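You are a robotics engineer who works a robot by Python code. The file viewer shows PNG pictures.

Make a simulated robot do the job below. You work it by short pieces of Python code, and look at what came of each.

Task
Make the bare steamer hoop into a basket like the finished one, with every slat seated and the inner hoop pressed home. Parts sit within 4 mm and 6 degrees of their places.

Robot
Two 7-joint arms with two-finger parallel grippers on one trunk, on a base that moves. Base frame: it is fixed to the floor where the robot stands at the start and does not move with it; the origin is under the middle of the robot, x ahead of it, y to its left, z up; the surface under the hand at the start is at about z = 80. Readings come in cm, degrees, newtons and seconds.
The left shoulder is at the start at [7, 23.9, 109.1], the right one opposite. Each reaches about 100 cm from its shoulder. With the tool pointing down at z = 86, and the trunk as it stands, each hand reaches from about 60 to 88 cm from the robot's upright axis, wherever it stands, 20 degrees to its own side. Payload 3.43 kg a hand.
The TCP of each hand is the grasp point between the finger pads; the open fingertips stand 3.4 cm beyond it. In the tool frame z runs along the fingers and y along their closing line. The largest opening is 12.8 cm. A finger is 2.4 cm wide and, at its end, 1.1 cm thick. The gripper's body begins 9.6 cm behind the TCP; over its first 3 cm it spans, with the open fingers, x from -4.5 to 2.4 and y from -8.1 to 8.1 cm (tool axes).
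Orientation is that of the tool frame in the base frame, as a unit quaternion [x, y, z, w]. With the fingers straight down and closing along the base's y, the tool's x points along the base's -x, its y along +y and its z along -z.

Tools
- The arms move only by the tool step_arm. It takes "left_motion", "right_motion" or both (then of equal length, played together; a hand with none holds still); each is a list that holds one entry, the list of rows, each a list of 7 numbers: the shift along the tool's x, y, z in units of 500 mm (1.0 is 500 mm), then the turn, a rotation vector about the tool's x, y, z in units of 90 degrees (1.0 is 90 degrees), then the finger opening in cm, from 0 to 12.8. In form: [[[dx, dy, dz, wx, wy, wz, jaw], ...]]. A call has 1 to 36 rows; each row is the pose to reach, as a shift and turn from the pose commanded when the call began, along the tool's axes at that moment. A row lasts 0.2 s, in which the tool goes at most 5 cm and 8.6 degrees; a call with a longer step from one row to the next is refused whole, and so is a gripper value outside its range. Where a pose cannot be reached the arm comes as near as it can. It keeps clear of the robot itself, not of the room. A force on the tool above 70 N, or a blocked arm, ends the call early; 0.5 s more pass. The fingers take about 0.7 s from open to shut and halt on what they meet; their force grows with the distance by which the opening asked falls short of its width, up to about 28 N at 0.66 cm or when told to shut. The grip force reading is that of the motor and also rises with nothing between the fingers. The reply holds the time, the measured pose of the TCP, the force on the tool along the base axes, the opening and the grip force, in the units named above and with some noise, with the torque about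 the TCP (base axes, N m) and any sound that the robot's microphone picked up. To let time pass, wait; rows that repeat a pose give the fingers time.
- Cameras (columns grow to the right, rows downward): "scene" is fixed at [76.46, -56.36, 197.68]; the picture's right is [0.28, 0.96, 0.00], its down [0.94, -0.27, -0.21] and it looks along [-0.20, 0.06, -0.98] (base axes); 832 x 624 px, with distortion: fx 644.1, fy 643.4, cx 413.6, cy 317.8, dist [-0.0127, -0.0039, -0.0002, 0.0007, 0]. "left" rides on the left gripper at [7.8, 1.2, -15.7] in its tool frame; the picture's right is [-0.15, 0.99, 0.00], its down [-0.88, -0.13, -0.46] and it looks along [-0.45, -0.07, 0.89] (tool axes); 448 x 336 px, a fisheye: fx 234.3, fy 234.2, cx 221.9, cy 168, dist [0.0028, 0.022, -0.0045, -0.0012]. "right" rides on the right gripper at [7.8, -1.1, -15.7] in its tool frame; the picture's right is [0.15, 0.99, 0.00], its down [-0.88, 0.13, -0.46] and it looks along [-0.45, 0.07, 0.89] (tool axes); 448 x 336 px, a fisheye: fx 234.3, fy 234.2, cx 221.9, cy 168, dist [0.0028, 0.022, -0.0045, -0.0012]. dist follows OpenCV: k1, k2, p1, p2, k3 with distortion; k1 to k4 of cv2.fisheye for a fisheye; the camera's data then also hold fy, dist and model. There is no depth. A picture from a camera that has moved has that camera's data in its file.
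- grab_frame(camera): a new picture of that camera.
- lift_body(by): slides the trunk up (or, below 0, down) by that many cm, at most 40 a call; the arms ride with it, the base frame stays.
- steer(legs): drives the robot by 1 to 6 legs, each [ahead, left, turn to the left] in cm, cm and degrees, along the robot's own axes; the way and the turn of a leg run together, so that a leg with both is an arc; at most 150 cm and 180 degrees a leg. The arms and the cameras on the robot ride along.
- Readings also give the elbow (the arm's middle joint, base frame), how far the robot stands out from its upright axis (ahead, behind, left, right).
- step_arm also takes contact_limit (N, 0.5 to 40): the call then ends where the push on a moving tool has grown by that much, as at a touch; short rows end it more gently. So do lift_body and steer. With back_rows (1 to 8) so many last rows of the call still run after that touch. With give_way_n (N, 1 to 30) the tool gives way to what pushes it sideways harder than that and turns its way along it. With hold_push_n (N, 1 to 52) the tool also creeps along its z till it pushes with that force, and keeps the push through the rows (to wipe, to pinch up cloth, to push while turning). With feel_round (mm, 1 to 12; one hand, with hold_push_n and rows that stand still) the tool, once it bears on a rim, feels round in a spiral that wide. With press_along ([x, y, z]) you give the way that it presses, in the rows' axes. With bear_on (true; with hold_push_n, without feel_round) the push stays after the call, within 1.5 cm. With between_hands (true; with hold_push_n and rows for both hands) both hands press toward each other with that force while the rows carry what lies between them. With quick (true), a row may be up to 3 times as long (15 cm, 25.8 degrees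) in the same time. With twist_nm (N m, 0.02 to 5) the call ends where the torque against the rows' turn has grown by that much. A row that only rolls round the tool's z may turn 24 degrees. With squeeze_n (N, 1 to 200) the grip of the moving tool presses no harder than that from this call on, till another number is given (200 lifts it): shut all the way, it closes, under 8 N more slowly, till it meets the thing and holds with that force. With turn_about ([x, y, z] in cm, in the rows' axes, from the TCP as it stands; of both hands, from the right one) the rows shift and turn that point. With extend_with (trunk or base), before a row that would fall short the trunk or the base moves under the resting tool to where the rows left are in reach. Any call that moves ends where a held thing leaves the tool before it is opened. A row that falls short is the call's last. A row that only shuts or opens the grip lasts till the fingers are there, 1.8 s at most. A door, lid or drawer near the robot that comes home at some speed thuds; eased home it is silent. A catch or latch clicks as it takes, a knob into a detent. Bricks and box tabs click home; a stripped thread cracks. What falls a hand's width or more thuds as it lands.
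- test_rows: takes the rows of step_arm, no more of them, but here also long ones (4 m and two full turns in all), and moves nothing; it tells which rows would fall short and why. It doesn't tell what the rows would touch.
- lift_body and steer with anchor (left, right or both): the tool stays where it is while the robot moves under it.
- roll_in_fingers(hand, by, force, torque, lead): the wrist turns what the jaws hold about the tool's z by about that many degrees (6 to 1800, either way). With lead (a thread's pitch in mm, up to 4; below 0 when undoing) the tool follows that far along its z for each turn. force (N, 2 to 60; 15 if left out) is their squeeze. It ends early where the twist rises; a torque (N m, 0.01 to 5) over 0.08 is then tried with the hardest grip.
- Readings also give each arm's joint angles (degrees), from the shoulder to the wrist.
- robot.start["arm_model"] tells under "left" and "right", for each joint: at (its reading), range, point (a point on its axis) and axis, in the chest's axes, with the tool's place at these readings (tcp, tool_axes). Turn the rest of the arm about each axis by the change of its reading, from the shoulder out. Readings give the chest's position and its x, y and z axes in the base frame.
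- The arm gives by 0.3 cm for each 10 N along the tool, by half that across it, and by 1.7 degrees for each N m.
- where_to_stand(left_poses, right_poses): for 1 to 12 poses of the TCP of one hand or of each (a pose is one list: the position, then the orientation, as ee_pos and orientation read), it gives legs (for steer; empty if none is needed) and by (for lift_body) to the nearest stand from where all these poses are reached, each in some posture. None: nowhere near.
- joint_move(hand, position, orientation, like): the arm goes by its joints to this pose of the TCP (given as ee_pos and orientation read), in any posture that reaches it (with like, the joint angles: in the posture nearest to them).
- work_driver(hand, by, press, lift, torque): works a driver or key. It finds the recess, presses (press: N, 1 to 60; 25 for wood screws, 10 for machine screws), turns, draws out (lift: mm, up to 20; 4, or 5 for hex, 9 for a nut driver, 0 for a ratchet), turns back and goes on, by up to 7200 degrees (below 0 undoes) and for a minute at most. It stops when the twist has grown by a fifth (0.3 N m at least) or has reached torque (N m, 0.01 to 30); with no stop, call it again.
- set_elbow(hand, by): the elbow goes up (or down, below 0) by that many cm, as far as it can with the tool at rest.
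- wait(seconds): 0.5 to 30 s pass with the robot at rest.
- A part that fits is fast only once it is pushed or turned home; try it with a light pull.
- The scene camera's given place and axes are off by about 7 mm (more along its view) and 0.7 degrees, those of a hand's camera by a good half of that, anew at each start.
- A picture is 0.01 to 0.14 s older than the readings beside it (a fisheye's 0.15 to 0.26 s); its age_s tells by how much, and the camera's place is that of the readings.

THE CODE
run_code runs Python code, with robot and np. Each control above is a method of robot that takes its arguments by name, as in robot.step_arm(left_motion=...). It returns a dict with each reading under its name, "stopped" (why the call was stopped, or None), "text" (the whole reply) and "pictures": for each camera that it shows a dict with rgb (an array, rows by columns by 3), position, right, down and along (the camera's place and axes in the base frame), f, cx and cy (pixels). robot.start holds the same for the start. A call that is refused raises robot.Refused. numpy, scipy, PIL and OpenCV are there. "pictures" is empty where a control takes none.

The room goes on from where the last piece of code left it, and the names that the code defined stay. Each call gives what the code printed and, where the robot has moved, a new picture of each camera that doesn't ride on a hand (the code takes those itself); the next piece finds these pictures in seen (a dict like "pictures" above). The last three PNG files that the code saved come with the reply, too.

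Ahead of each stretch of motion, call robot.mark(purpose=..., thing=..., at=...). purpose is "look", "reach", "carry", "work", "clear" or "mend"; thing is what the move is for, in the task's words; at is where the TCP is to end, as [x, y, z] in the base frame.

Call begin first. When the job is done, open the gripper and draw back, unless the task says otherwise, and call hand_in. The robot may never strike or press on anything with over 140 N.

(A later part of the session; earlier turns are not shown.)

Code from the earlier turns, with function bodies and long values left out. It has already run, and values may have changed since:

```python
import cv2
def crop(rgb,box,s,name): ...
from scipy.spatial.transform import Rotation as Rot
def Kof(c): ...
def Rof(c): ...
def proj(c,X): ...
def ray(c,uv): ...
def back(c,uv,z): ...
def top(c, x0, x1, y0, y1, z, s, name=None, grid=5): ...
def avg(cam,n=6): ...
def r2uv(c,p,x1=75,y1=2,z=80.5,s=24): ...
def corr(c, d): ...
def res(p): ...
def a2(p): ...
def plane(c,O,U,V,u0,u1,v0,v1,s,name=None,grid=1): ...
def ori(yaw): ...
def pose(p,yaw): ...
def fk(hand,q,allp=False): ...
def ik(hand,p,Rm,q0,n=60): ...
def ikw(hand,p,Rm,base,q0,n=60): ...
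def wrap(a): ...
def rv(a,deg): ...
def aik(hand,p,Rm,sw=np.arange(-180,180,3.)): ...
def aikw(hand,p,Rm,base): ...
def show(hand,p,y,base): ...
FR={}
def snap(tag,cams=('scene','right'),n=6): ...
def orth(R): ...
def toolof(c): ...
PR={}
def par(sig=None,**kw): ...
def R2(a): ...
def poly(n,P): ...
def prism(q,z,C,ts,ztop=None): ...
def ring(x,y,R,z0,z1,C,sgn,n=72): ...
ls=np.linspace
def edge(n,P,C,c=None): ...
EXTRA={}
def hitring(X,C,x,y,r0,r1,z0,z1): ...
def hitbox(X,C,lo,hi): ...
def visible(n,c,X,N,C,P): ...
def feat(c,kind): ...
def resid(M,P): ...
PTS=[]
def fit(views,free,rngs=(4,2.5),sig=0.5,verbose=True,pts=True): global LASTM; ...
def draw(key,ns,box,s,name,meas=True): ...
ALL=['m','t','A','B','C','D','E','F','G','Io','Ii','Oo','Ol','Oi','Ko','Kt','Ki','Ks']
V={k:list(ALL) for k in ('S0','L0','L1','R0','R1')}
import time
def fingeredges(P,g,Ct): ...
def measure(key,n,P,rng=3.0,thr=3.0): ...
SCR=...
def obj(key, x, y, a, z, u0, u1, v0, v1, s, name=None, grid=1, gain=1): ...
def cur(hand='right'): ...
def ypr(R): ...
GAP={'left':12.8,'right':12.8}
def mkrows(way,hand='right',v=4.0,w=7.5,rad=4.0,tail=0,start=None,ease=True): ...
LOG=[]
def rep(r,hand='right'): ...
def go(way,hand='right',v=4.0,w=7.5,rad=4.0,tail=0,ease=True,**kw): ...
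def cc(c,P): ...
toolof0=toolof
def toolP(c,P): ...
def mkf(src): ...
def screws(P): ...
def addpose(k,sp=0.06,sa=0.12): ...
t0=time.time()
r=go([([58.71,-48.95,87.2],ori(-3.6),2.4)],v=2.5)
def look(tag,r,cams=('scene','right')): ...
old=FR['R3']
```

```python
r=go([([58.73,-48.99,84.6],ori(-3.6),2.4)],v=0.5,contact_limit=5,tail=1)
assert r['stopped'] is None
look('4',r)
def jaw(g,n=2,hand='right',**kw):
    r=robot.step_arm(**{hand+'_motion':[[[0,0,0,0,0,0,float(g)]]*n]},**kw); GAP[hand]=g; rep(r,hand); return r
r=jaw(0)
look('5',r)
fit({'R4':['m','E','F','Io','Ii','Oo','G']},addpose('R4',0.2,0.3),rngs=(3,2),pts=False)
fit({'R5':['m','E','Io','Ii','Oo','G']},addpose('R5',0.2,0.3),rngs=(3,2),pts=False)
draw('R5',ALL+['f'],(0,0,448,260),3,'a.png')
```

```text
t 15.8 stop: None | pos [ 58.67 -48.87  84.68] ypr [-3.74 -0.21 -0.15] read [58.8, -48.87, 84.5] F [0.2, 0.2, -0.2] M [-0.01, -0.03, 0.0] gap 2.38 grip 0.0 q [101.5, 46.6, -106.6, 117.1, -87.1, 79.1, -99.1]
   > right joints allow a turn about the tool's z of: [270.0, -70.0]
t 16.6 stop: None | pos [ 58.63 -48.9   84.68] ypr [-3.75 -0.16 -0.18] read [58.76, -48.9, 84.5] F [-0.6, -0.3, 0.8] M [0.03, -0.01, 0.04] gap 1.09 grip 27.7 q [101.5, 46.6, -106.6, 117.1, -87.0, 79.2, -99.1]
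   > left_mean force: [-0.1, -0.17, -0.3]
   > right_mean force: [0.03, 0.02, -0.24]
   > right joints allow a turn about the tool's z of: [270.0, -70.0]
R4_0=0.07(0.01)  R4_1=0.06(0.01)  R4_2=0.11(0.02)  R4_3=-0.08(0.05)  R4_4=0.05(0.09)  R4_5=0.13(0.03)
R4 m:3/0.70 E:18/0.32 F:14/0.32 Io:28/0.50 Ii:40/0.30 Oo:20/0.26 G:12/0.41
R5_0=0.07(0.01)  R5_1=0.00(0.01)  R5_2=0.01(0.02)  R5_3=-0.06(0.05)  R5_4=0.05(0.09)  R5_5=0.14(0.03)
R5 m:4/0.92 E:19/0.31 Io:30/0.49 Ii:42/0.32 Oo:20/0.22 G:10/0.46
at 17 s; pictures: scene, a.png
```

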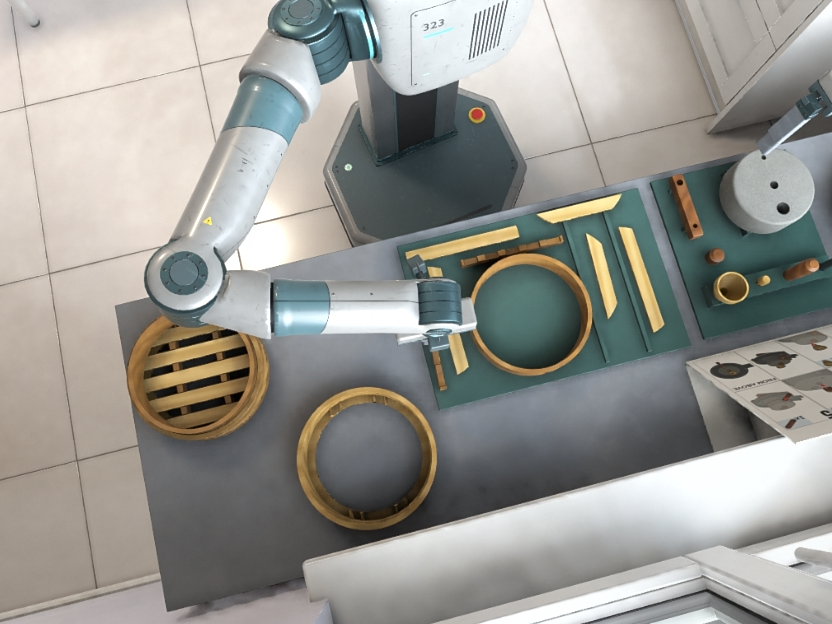

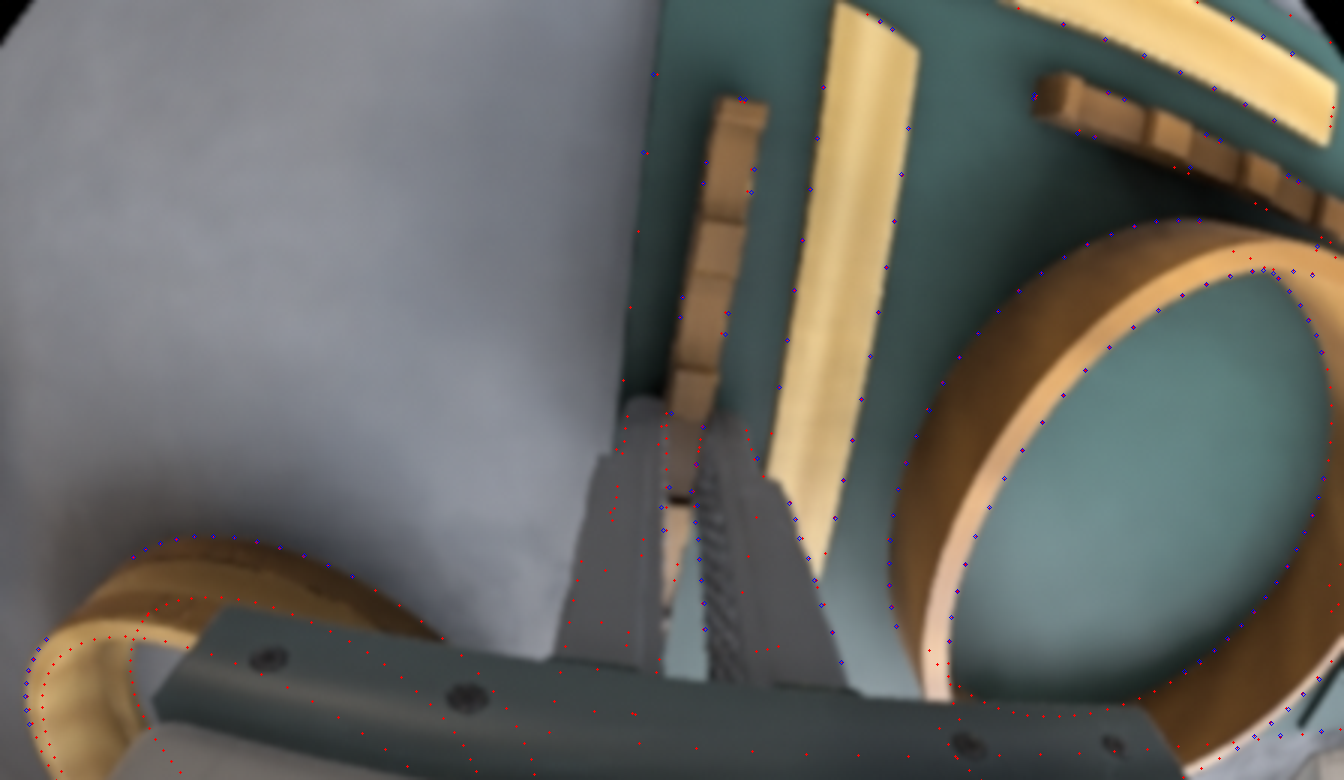

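```python
par(1.0,Oa=-3.5)
def hp(u,v,z): return np.r_[np.array([PR['Ox'],PR['Oy']])+R2(PR['Oa'])@[u,v],z]
def mark(purpose,thing,at): robot.mark(purpose=purpose,thing=thing,at=[round(float(a),2) for a in at])
mark("carry","first notched bearer slat",hp(0,-4,85))
o=ori(-3.5)
r=go([([58.7,-48.9,92.5],o,0),(hp(0,-4,92.5),o,0),(hp(0,-4,90.2),o,0)],v=3,rad=2.5,tail=2)
look('6',r)
fit({'R6':['m','E','Io','Ii','Oo','Ol','Oi','Ko']},addpose('R6',0.2,0.3),rngs=(3,2),pts=False)
crop(FR['R6']['rgb'],(0,0,448,260),3,'a.png')
draw('R6',ALL+['f'],(100,0,400,250),4.4,'b.png')
obj('S6',PR['Ox'],PR['Oy'],PR['Oa']-90,88,-13,13,-13,13,40,'c.png',1,1.2);
```

```text
t 19.9 stop: None | pos [ 76.07 -69.58  89.95] ypr [-3.65  0.06  0.22] read [76.04, -69.36, 90.02] F [0.5, -0.5, -0.2] M [-0.03, 0.01, 0.03] gap 1.09 grip 27.9 q [103.7, 52.3, -105.9, 76.0, -80.6, 87.0, -146.0]
   > left_mean force: [-0.14, 0.26, -0.29]
   > right_mean force: [0.04, 0.0, -0.47]
   > right joints allow a turn about the tool's z of: [320.0, -20.0]
R6_0=-0.18(0.02)  R6_1=0.11(0.02)  R6_2=0.10(0.02)  R6_3=-0.29(0.09)  R6_4=-0.09(0.10)  R6_5=0.04(0.04)
R6 m:11/0.75 E:16/0.30 Io:9/0.24 Oo:54/0.20 Ol:53/0.43 Ko:12/0.41
at 20 s; pictures: scene, a.png, b.png, c.png
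```

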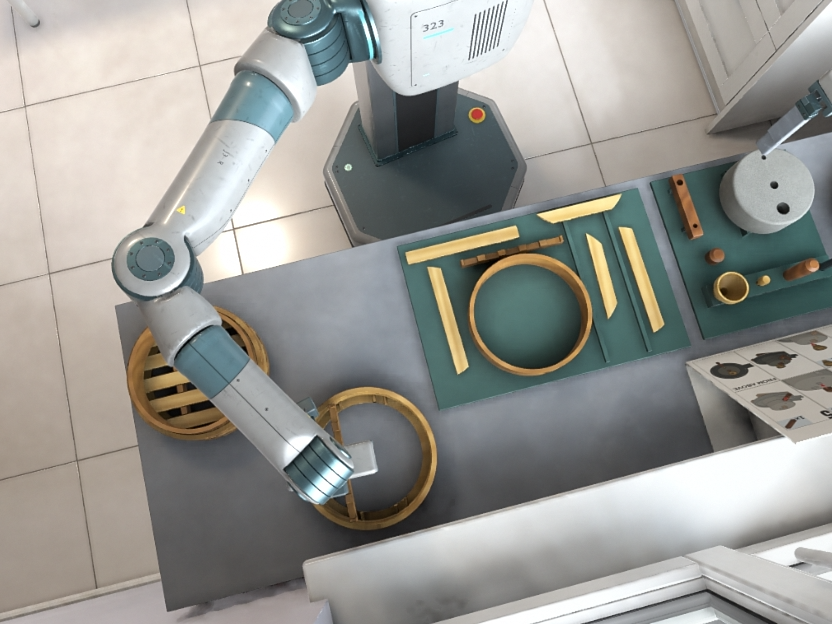

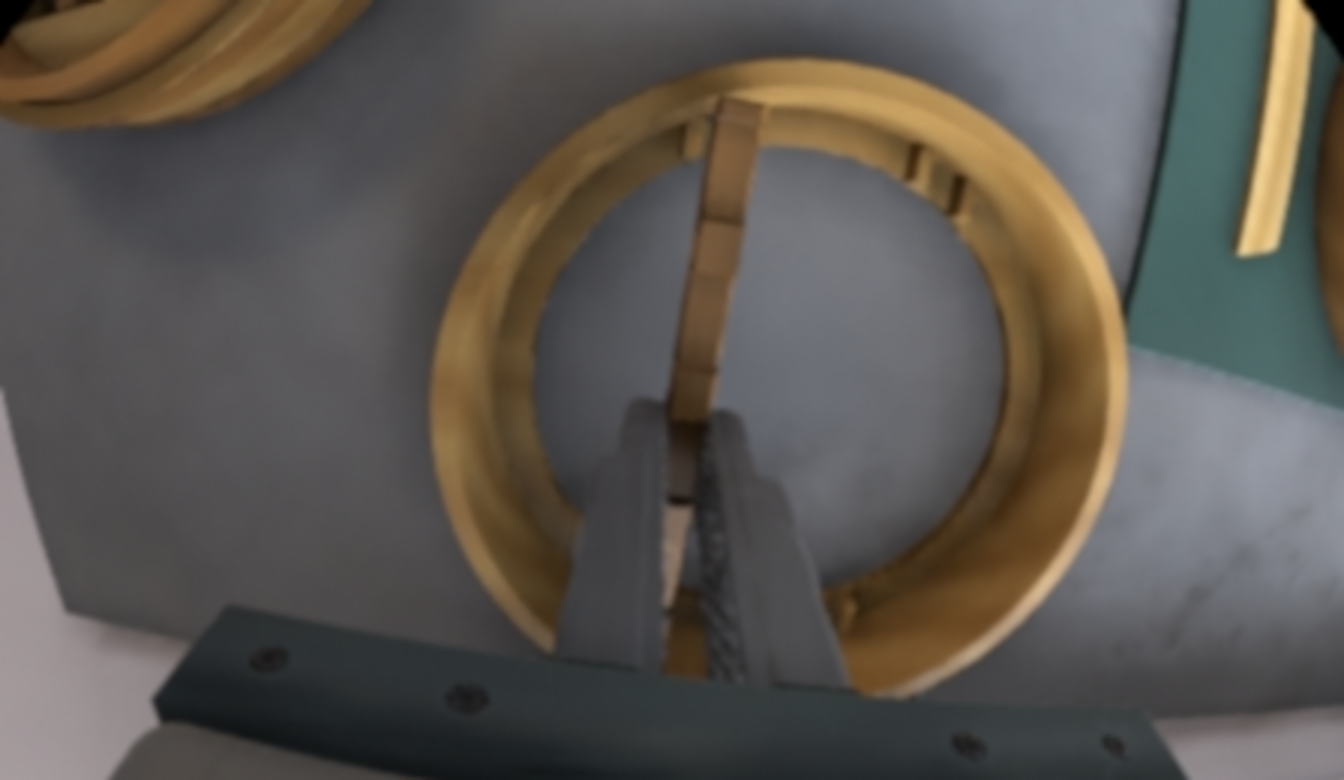

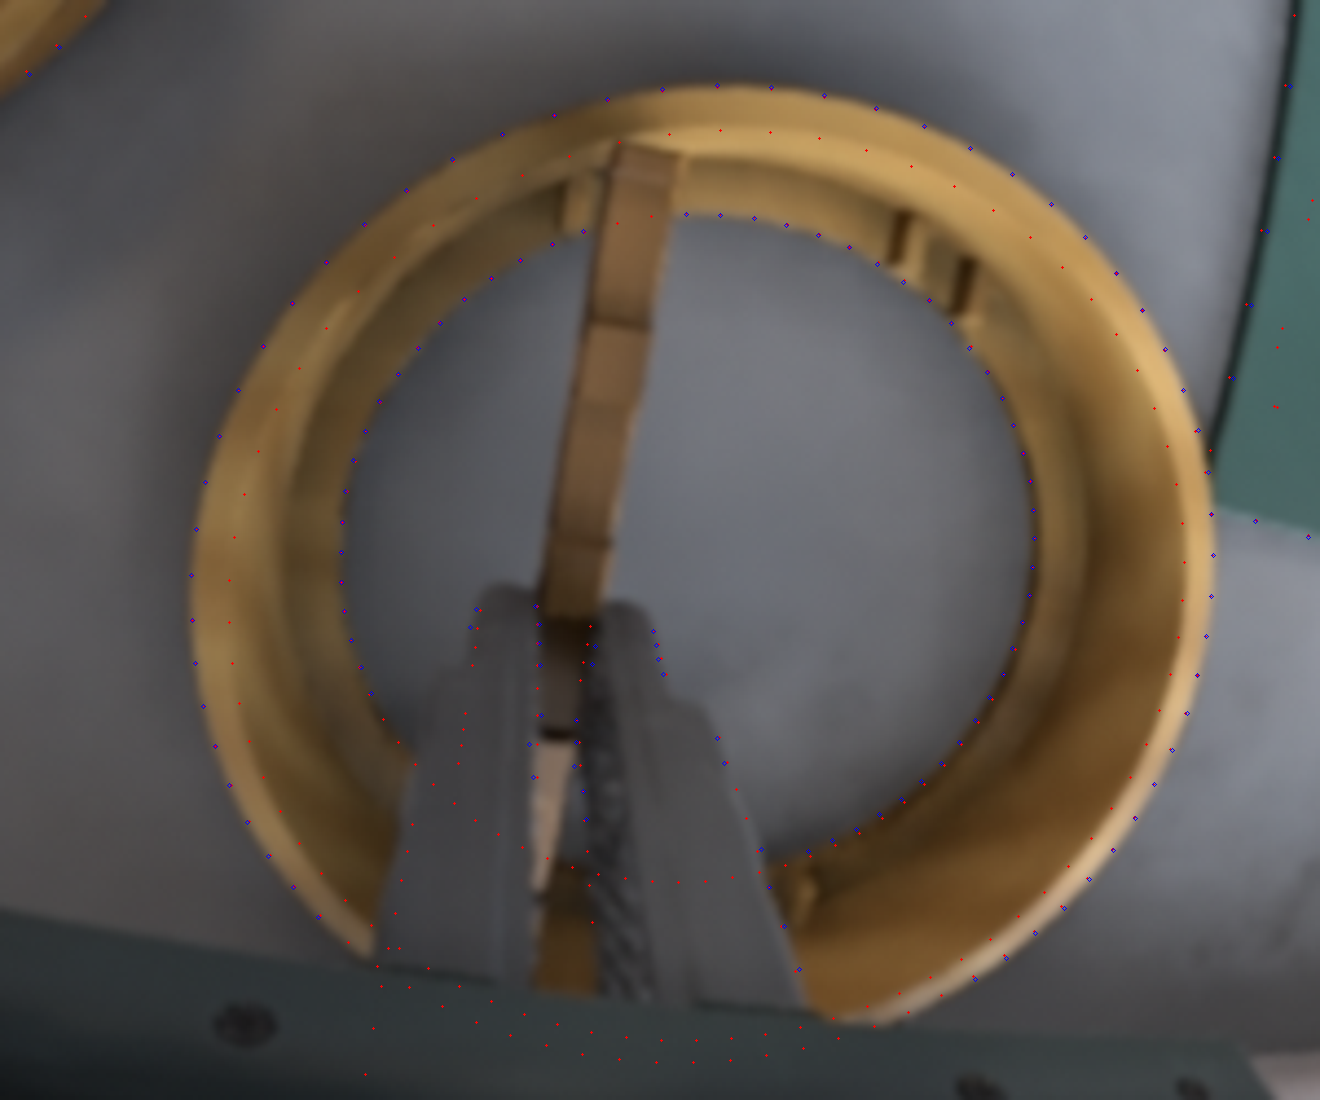

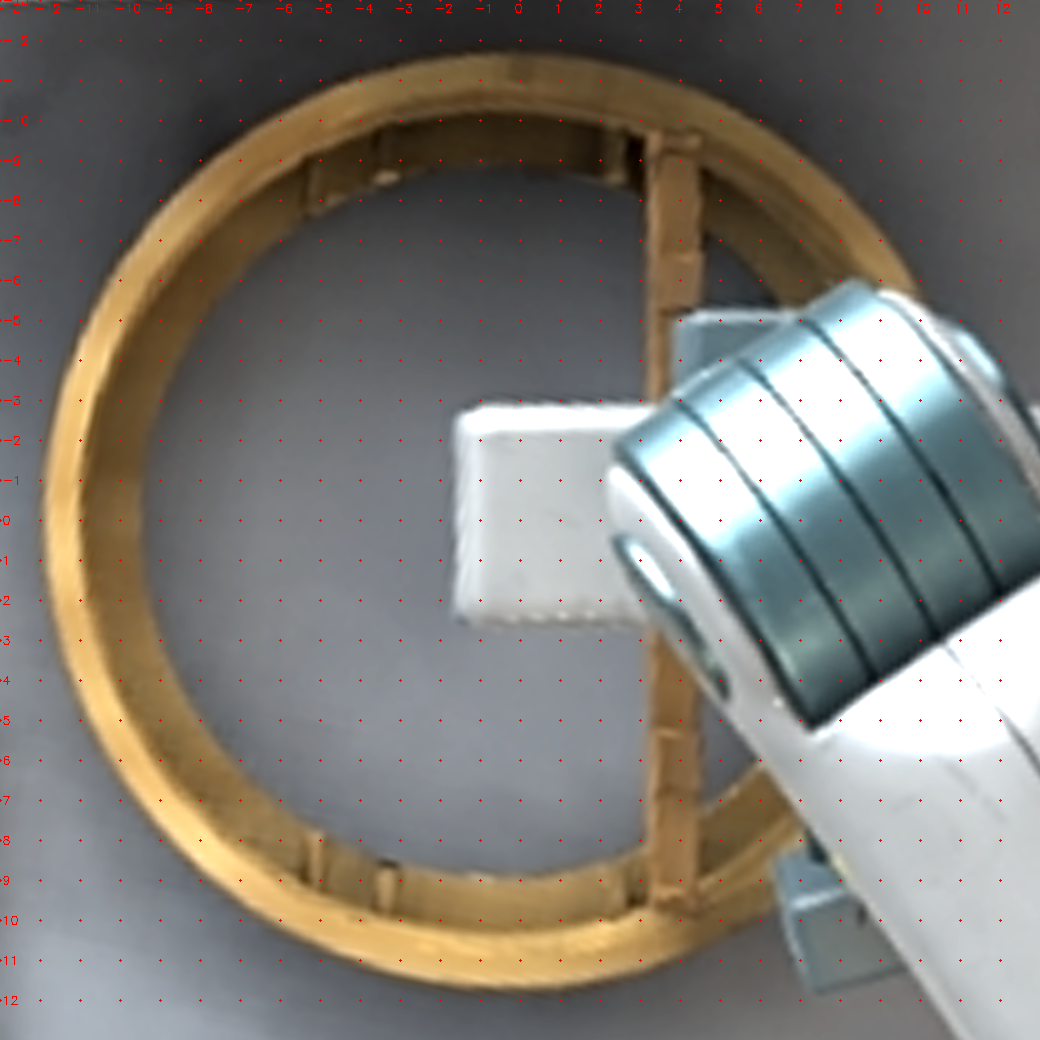

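```python
def fingeredges(P,g,Ct):
    X=[];N=[];T=[]; g=g+P['fg']; w=P['fw']
    def add(x,y,z,n,t):
        x,y,z=np.broadcast_arrays(x,y,z); X.append(np.c_[x,y,z]); N.append(np.tile(n,(len(x),1))); T.append(np.tile(t,(len(x),1)))
    sx=np.sign(Ct[0])
    for s in (-1,1):
        inner=s*Ct[1]<g; outer=s*Ct[1]>g+1.6
        add(-sx*w if inner else sx*w,s*g,ls(-4,2.6,8),[0,-s,0],[0,0,1])
        add(-sx*w if outer else sx*w,s*(g+P['ft2']),ls(-7.5,-2,8),[0,s,0],[0,0,1])
        add(-sx*w if outer else sx*w,s*(g+P['ft1']),ls(0.2,2.2,4),[0,s,0],[0,0,1])
        add(ls(-.6,.6,4),s*(g+P['ft1']) if outer else s*g,P['ftip'],[0,0,1],[1,0,0])
    return np.vstack(X),np.vstack(N).astype(float),np.vstack(T).astype(float)
r=go([([76.16,-69.6,89.6],o,0),([76.16,-69.62,86.1],o,0)],v=0.5,rad=0.3,tail=2,contact_limit=4)
look('7',r)
fit({'R7':['m','E','Oo','Ol','Oi','Ko']},addpose('R7',0.2,0.2),rngs=(3,2),pts=False)
zt=PR['zm']-PR['mt']
def hview(key,z,name,gain=1.2,s=44): return obj(key,PR['Ox'],PR['Oy'],PR['Oa']-90,z,-13,13,-13,13,s,name,1,gain)
hview('R7',zt+1.6,'a.png'); hview('R6',zt+1.6,'b.png'); hview('S7',zt+3.6,'c.png');
```

```text
t 22.5 stop: None | pos [ 76.29 -69.52  86.1 ] ypr [-3.61  0.13  0.16] read [76.21, -69.41, 86.12] F [-0.3, -0.3, -0.2] M [-0.02, -0.01, -0.01] gap 1.09 grip 28.0 q [100.2, 52.3, -106.1, 76.0, -81.9, 83.6, -145.9]
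   > left_mean force: [0.01, -0.01, -0.07]
   > right_mean force: [0.26, 0.18, -0.33]
   > right joints allow a turn about the tool's z of: [320.0, -20.0]
R7_0=-0.22(0.02)  R7_1=0.09(0.02)  R7_2=0.05(0.02)  R7_3=-0.34(0.10)  R7_4=-0.25(0.12)  R7_5=-0.02(0.06)
R7 m:9/1.14 E:5/0.14 Oo:48/0.25 Ol:53/0.60 Ko:9/0.46
at 23 s; pictures: scene, a.png, b.png, c.png
```

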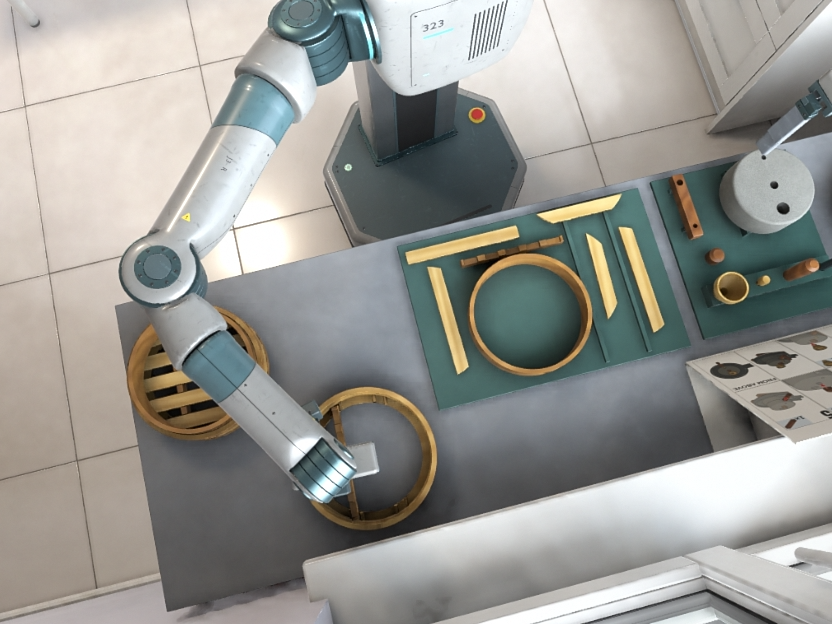

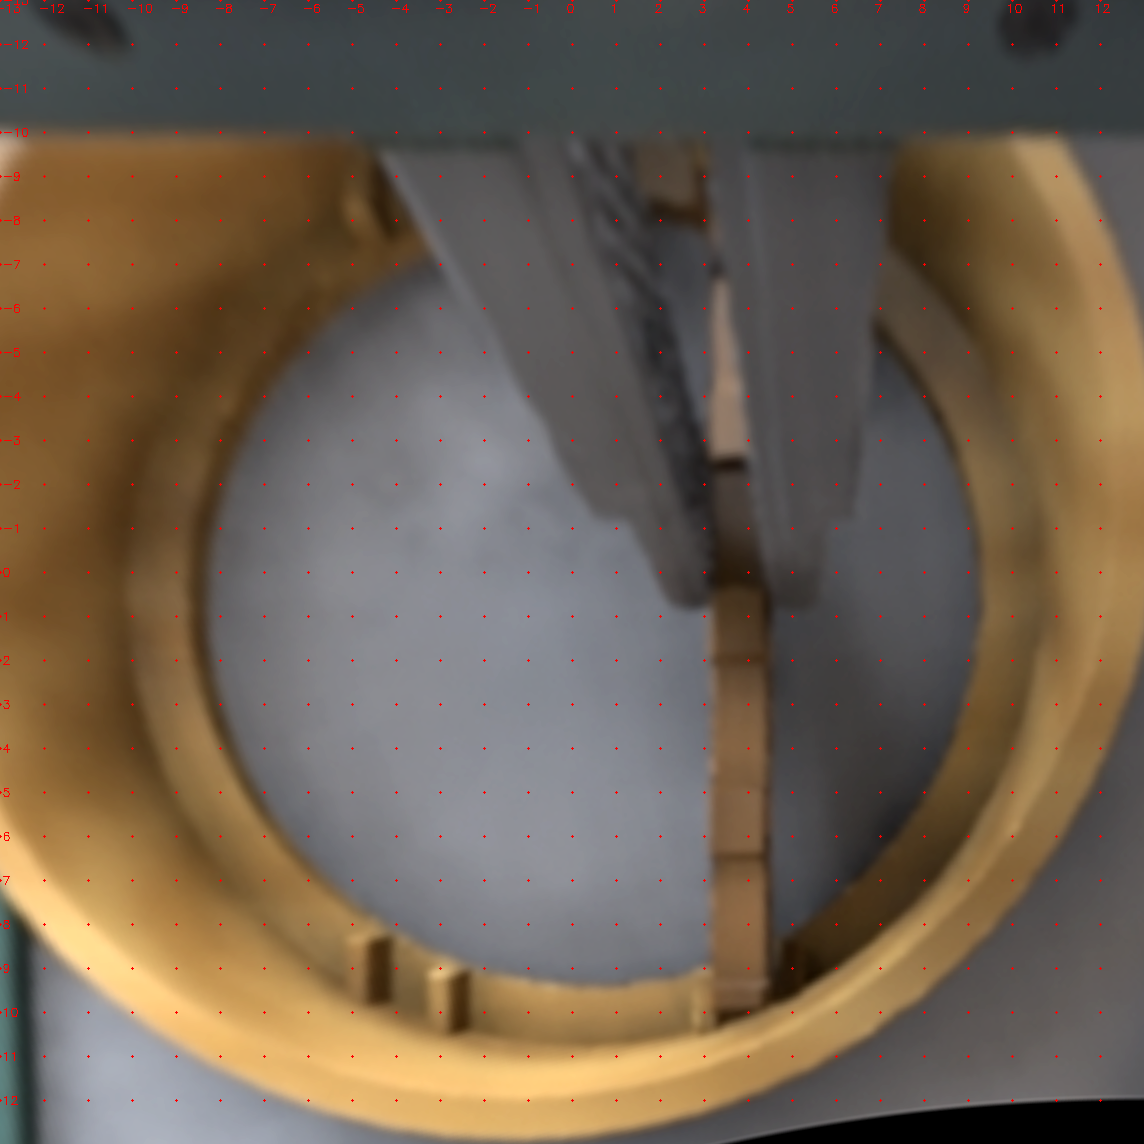

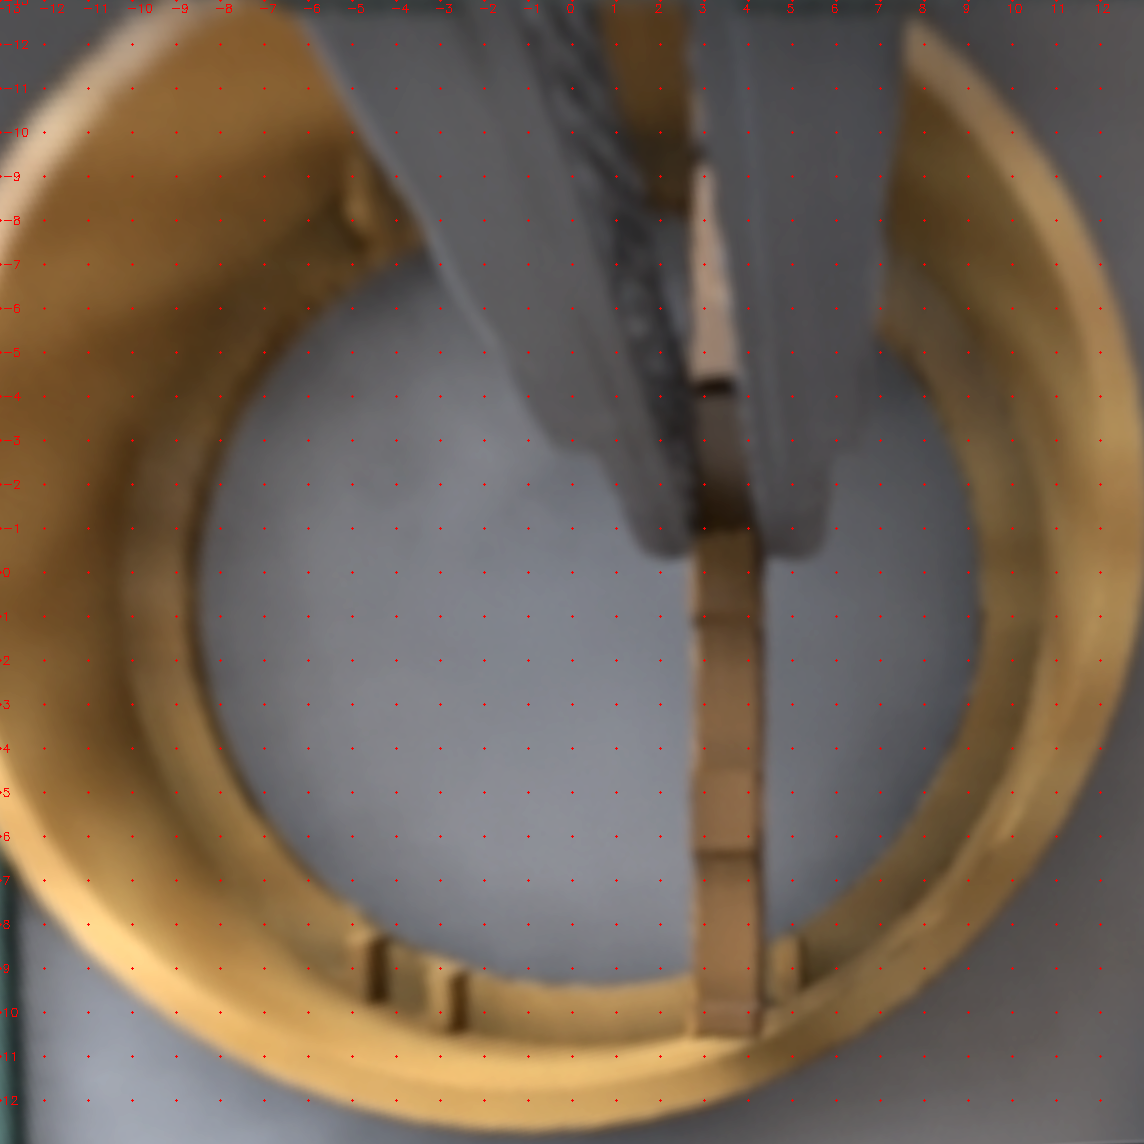

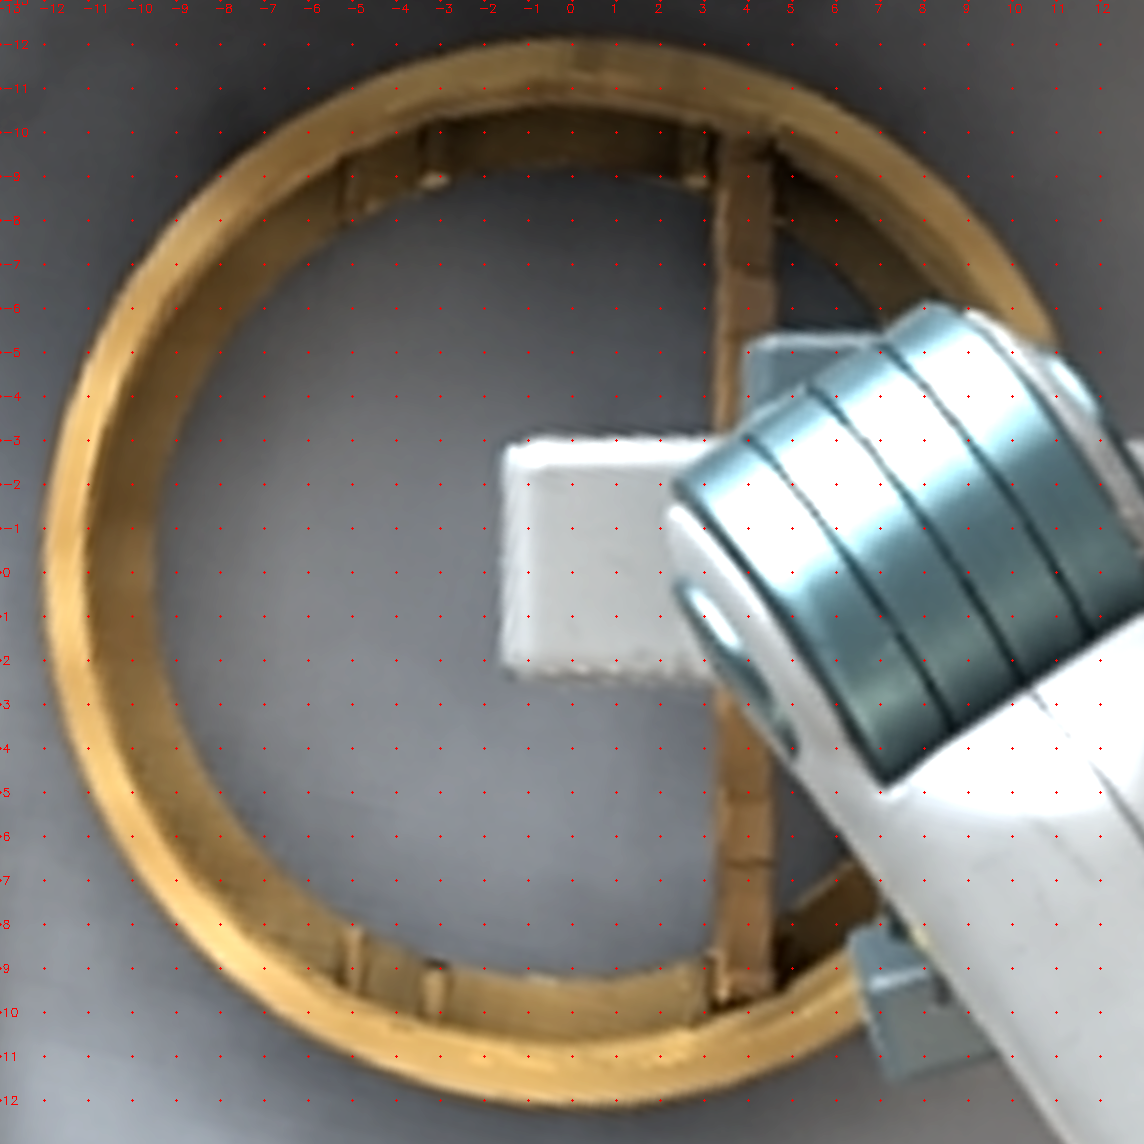

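```python
def rel(steps,hand='right',**kw):
    """steps: list of (base shift, yaw change, jaw) from the commanded pose"""
    p,Q=cur(hand); rows=[]
    for d,a,j in steps:
        w=np.array([0,0,a]) if np.isscalar(a) else np.array(a,float)
        rows.append([*map(float,Q.inv().apply(d)/50),*map(float,Q.inv().apply(w)/90),float(j)])
    r=robot.step_arm(**{hand+'_motion':[rows]},**kw); GAP[hand]=steps[-1][2]; rep(r,hand); return r
def down(dxy,dyaw,dz,step=0.12,fast=0,tail=2,lim=3,hand='right',**kw):
    """side correction in the first two rows; 'fast' cm go at 2.2 cm/s, the rest slowly"""
    zs=list(ls(0,fast,int(np.ceil(fast/0.45))+1)[1:])+list(ls(fast,dz,int(np.ceil((dz-fast)/step))+1)[1:])
    steps=[([dxy[0]*min(1,(i+1)/2),dxy[1]*min(1,(i+1)/2),-z],np.array(dyaw if not np.isscalar(dyaw) else [0,0,dyaw])*min(1,(i+1)/2),GAP[hand]) for i,z in enumerate(zs)]
    return rel(steps+[steps[-1]]*tail,hand,contact_limit=lim,**kw)
r=down((-0.13,-0.03),0.1,1.55)
look('8',r)
fit({'R8':['m','Oo','Ol','Oi','Ko']},addpose('R8',0.2,0.2),rngs=(3,2),pts=False)
hview('R8',zt+1.9,'a.png'); hview('S8',zt+2.2,'c.png');
```

```text
t 25.7 stop: None | pos [ 76.03 -69.55  84.69] ypr [-3.09  0.03  0.25] read [76.1, -69.62, 84.58] F [0.2, 1.6, 1.5] M [-0.03, -0.05, -0.03] gap 1.09 grip 27.6 q [98.8, 52.6, -106.1, 76.5, -82.6, 82.2, -146.1]
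   > left_mean force: [0.05, -0.02, -0.09]
   > right_mean force: [0.0, 0.29, 0.05]
   > right joints allow a turn about the tool's z of: [320.0, -20.0]
R8_0=-0.12(0.01)  R8_1=0.08(0.01)  R8_2=-0.05(0.02)  R8_3=-0.14(0.12)  R8_4=0.03(0.14)  R8_5=-0.18(0.07)
R8 m:2/0.81 Oo:44/0.38 Ol:53/0.57 Ko:9/0.56
at 26 s; pictures: scene, a.png, c.png
```

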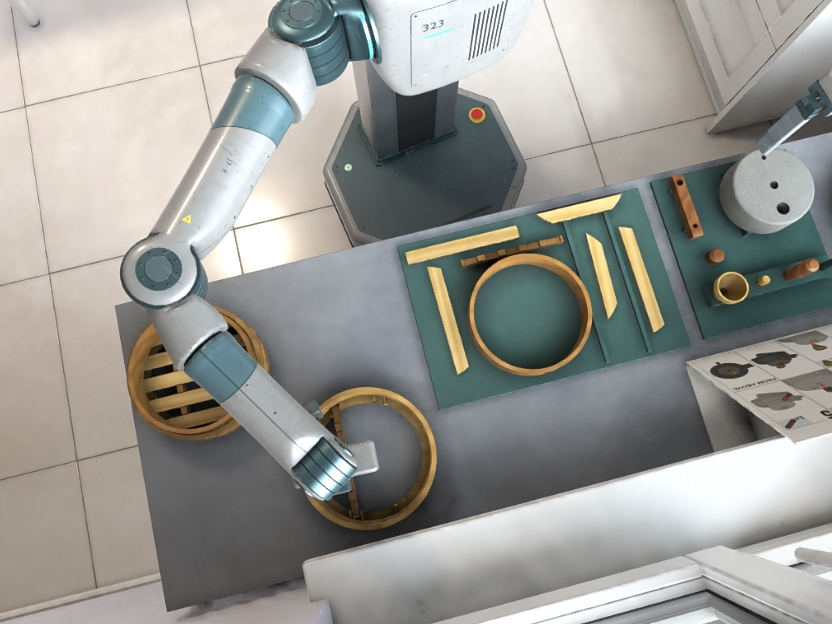

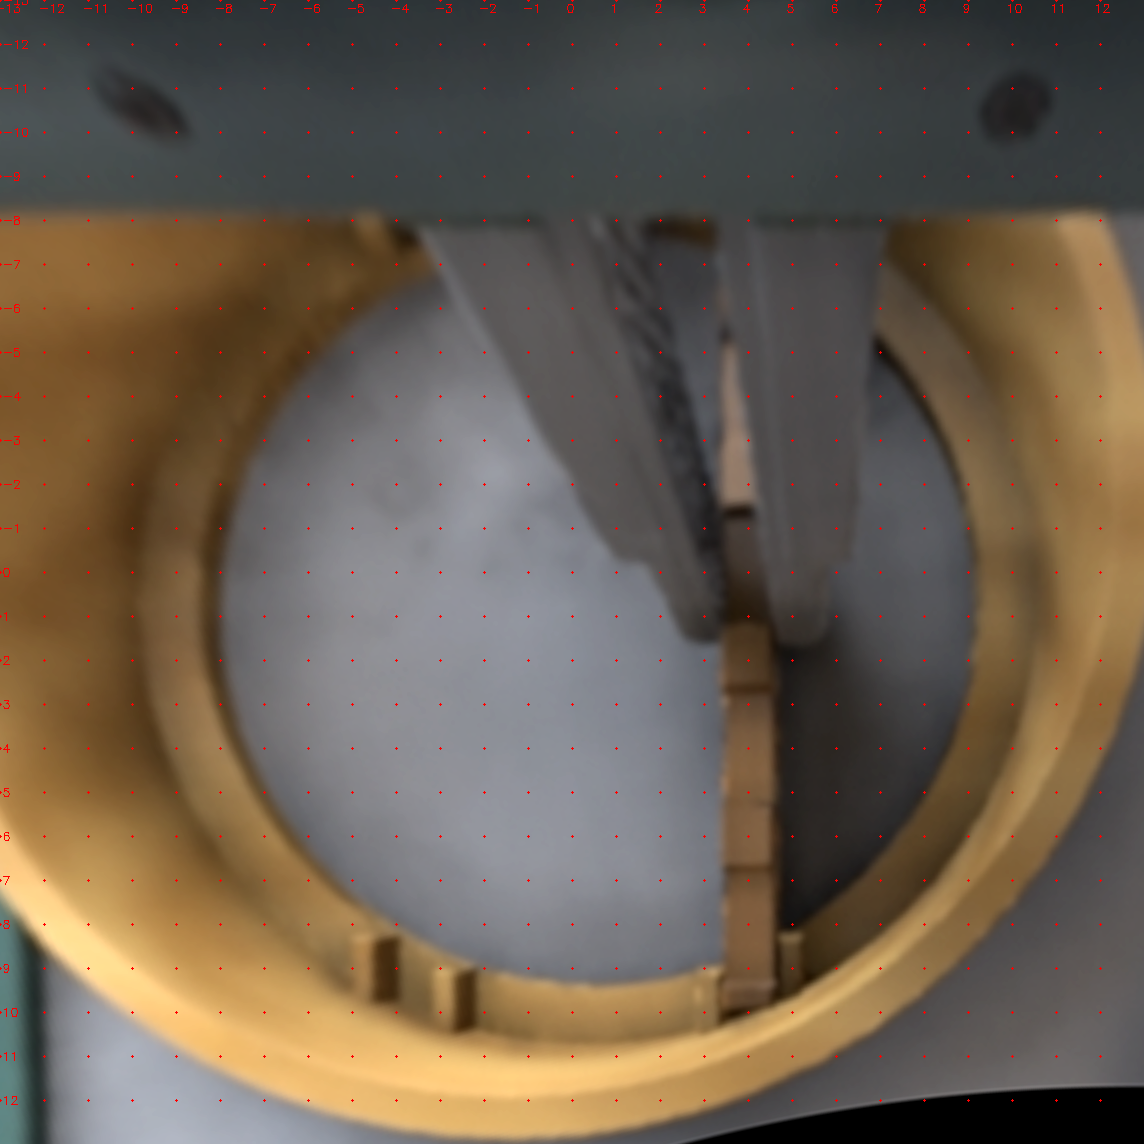

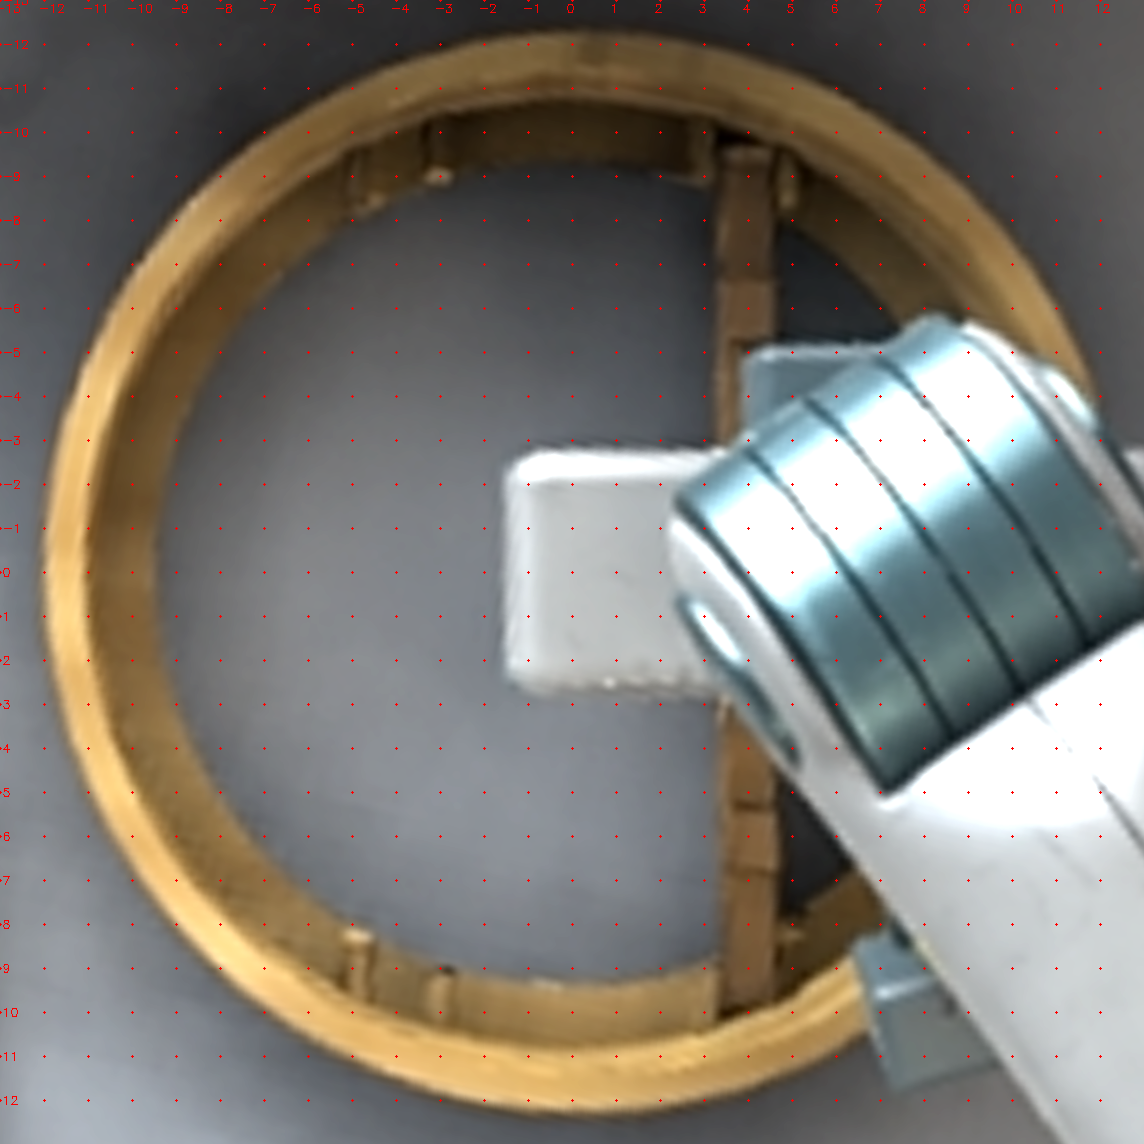

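```python
r=down((0.09,0),0,0.4,step=0.08,tail=1)
look('9',r)
fit({'R9':['m','Oo','Ol','Oi','Ko']},addpose('R9',0.2,0.2),rngs=(3,2),pts=False)
hview('R9',zt+2.2,'a.png'); hview('S9',zt+2.2,'c.png',1.5);
```

```text
t 27.1 stop: stopped in row 5 (right hand): the force on the tool changed by as much as was asked; the commanded pose now lies on the row's line, as far along as the tool got | pos [ 76.21 -69.59  84.61] ypr [-3.14 -0.1   0.17] read [76.13, -69.46, 84.68] F [0.8, 0.1, 0.6] M [-0.02, -0.09, -0.03] gap 1.09 grip 27.6 q [98.7, 52.5, -106.0, 76.3, -82.7, 82.2, -146.1]
   > right joints allow a turn about the tool's z of: [320.0, -20.0]
   > stopped in row 5 (right hand): the force on the tool changed by as much as was asked; the commanded pose now lies on the row's line, as far along as the tool got
R9_0=-0.22(0.01)  R9_1=0.13(0.01)  R9_2=-0.00(0.02)  R9_3=-0.11(0.12)  R9_4=-0.01(0.14)  R9_5=-0.17(0.07)
R9 m:2/0.66 Oo:44/0.40 Ol:53/0.59 Ko:9/0.59
at 27 s; pictures: scene, a.png, c.png
```

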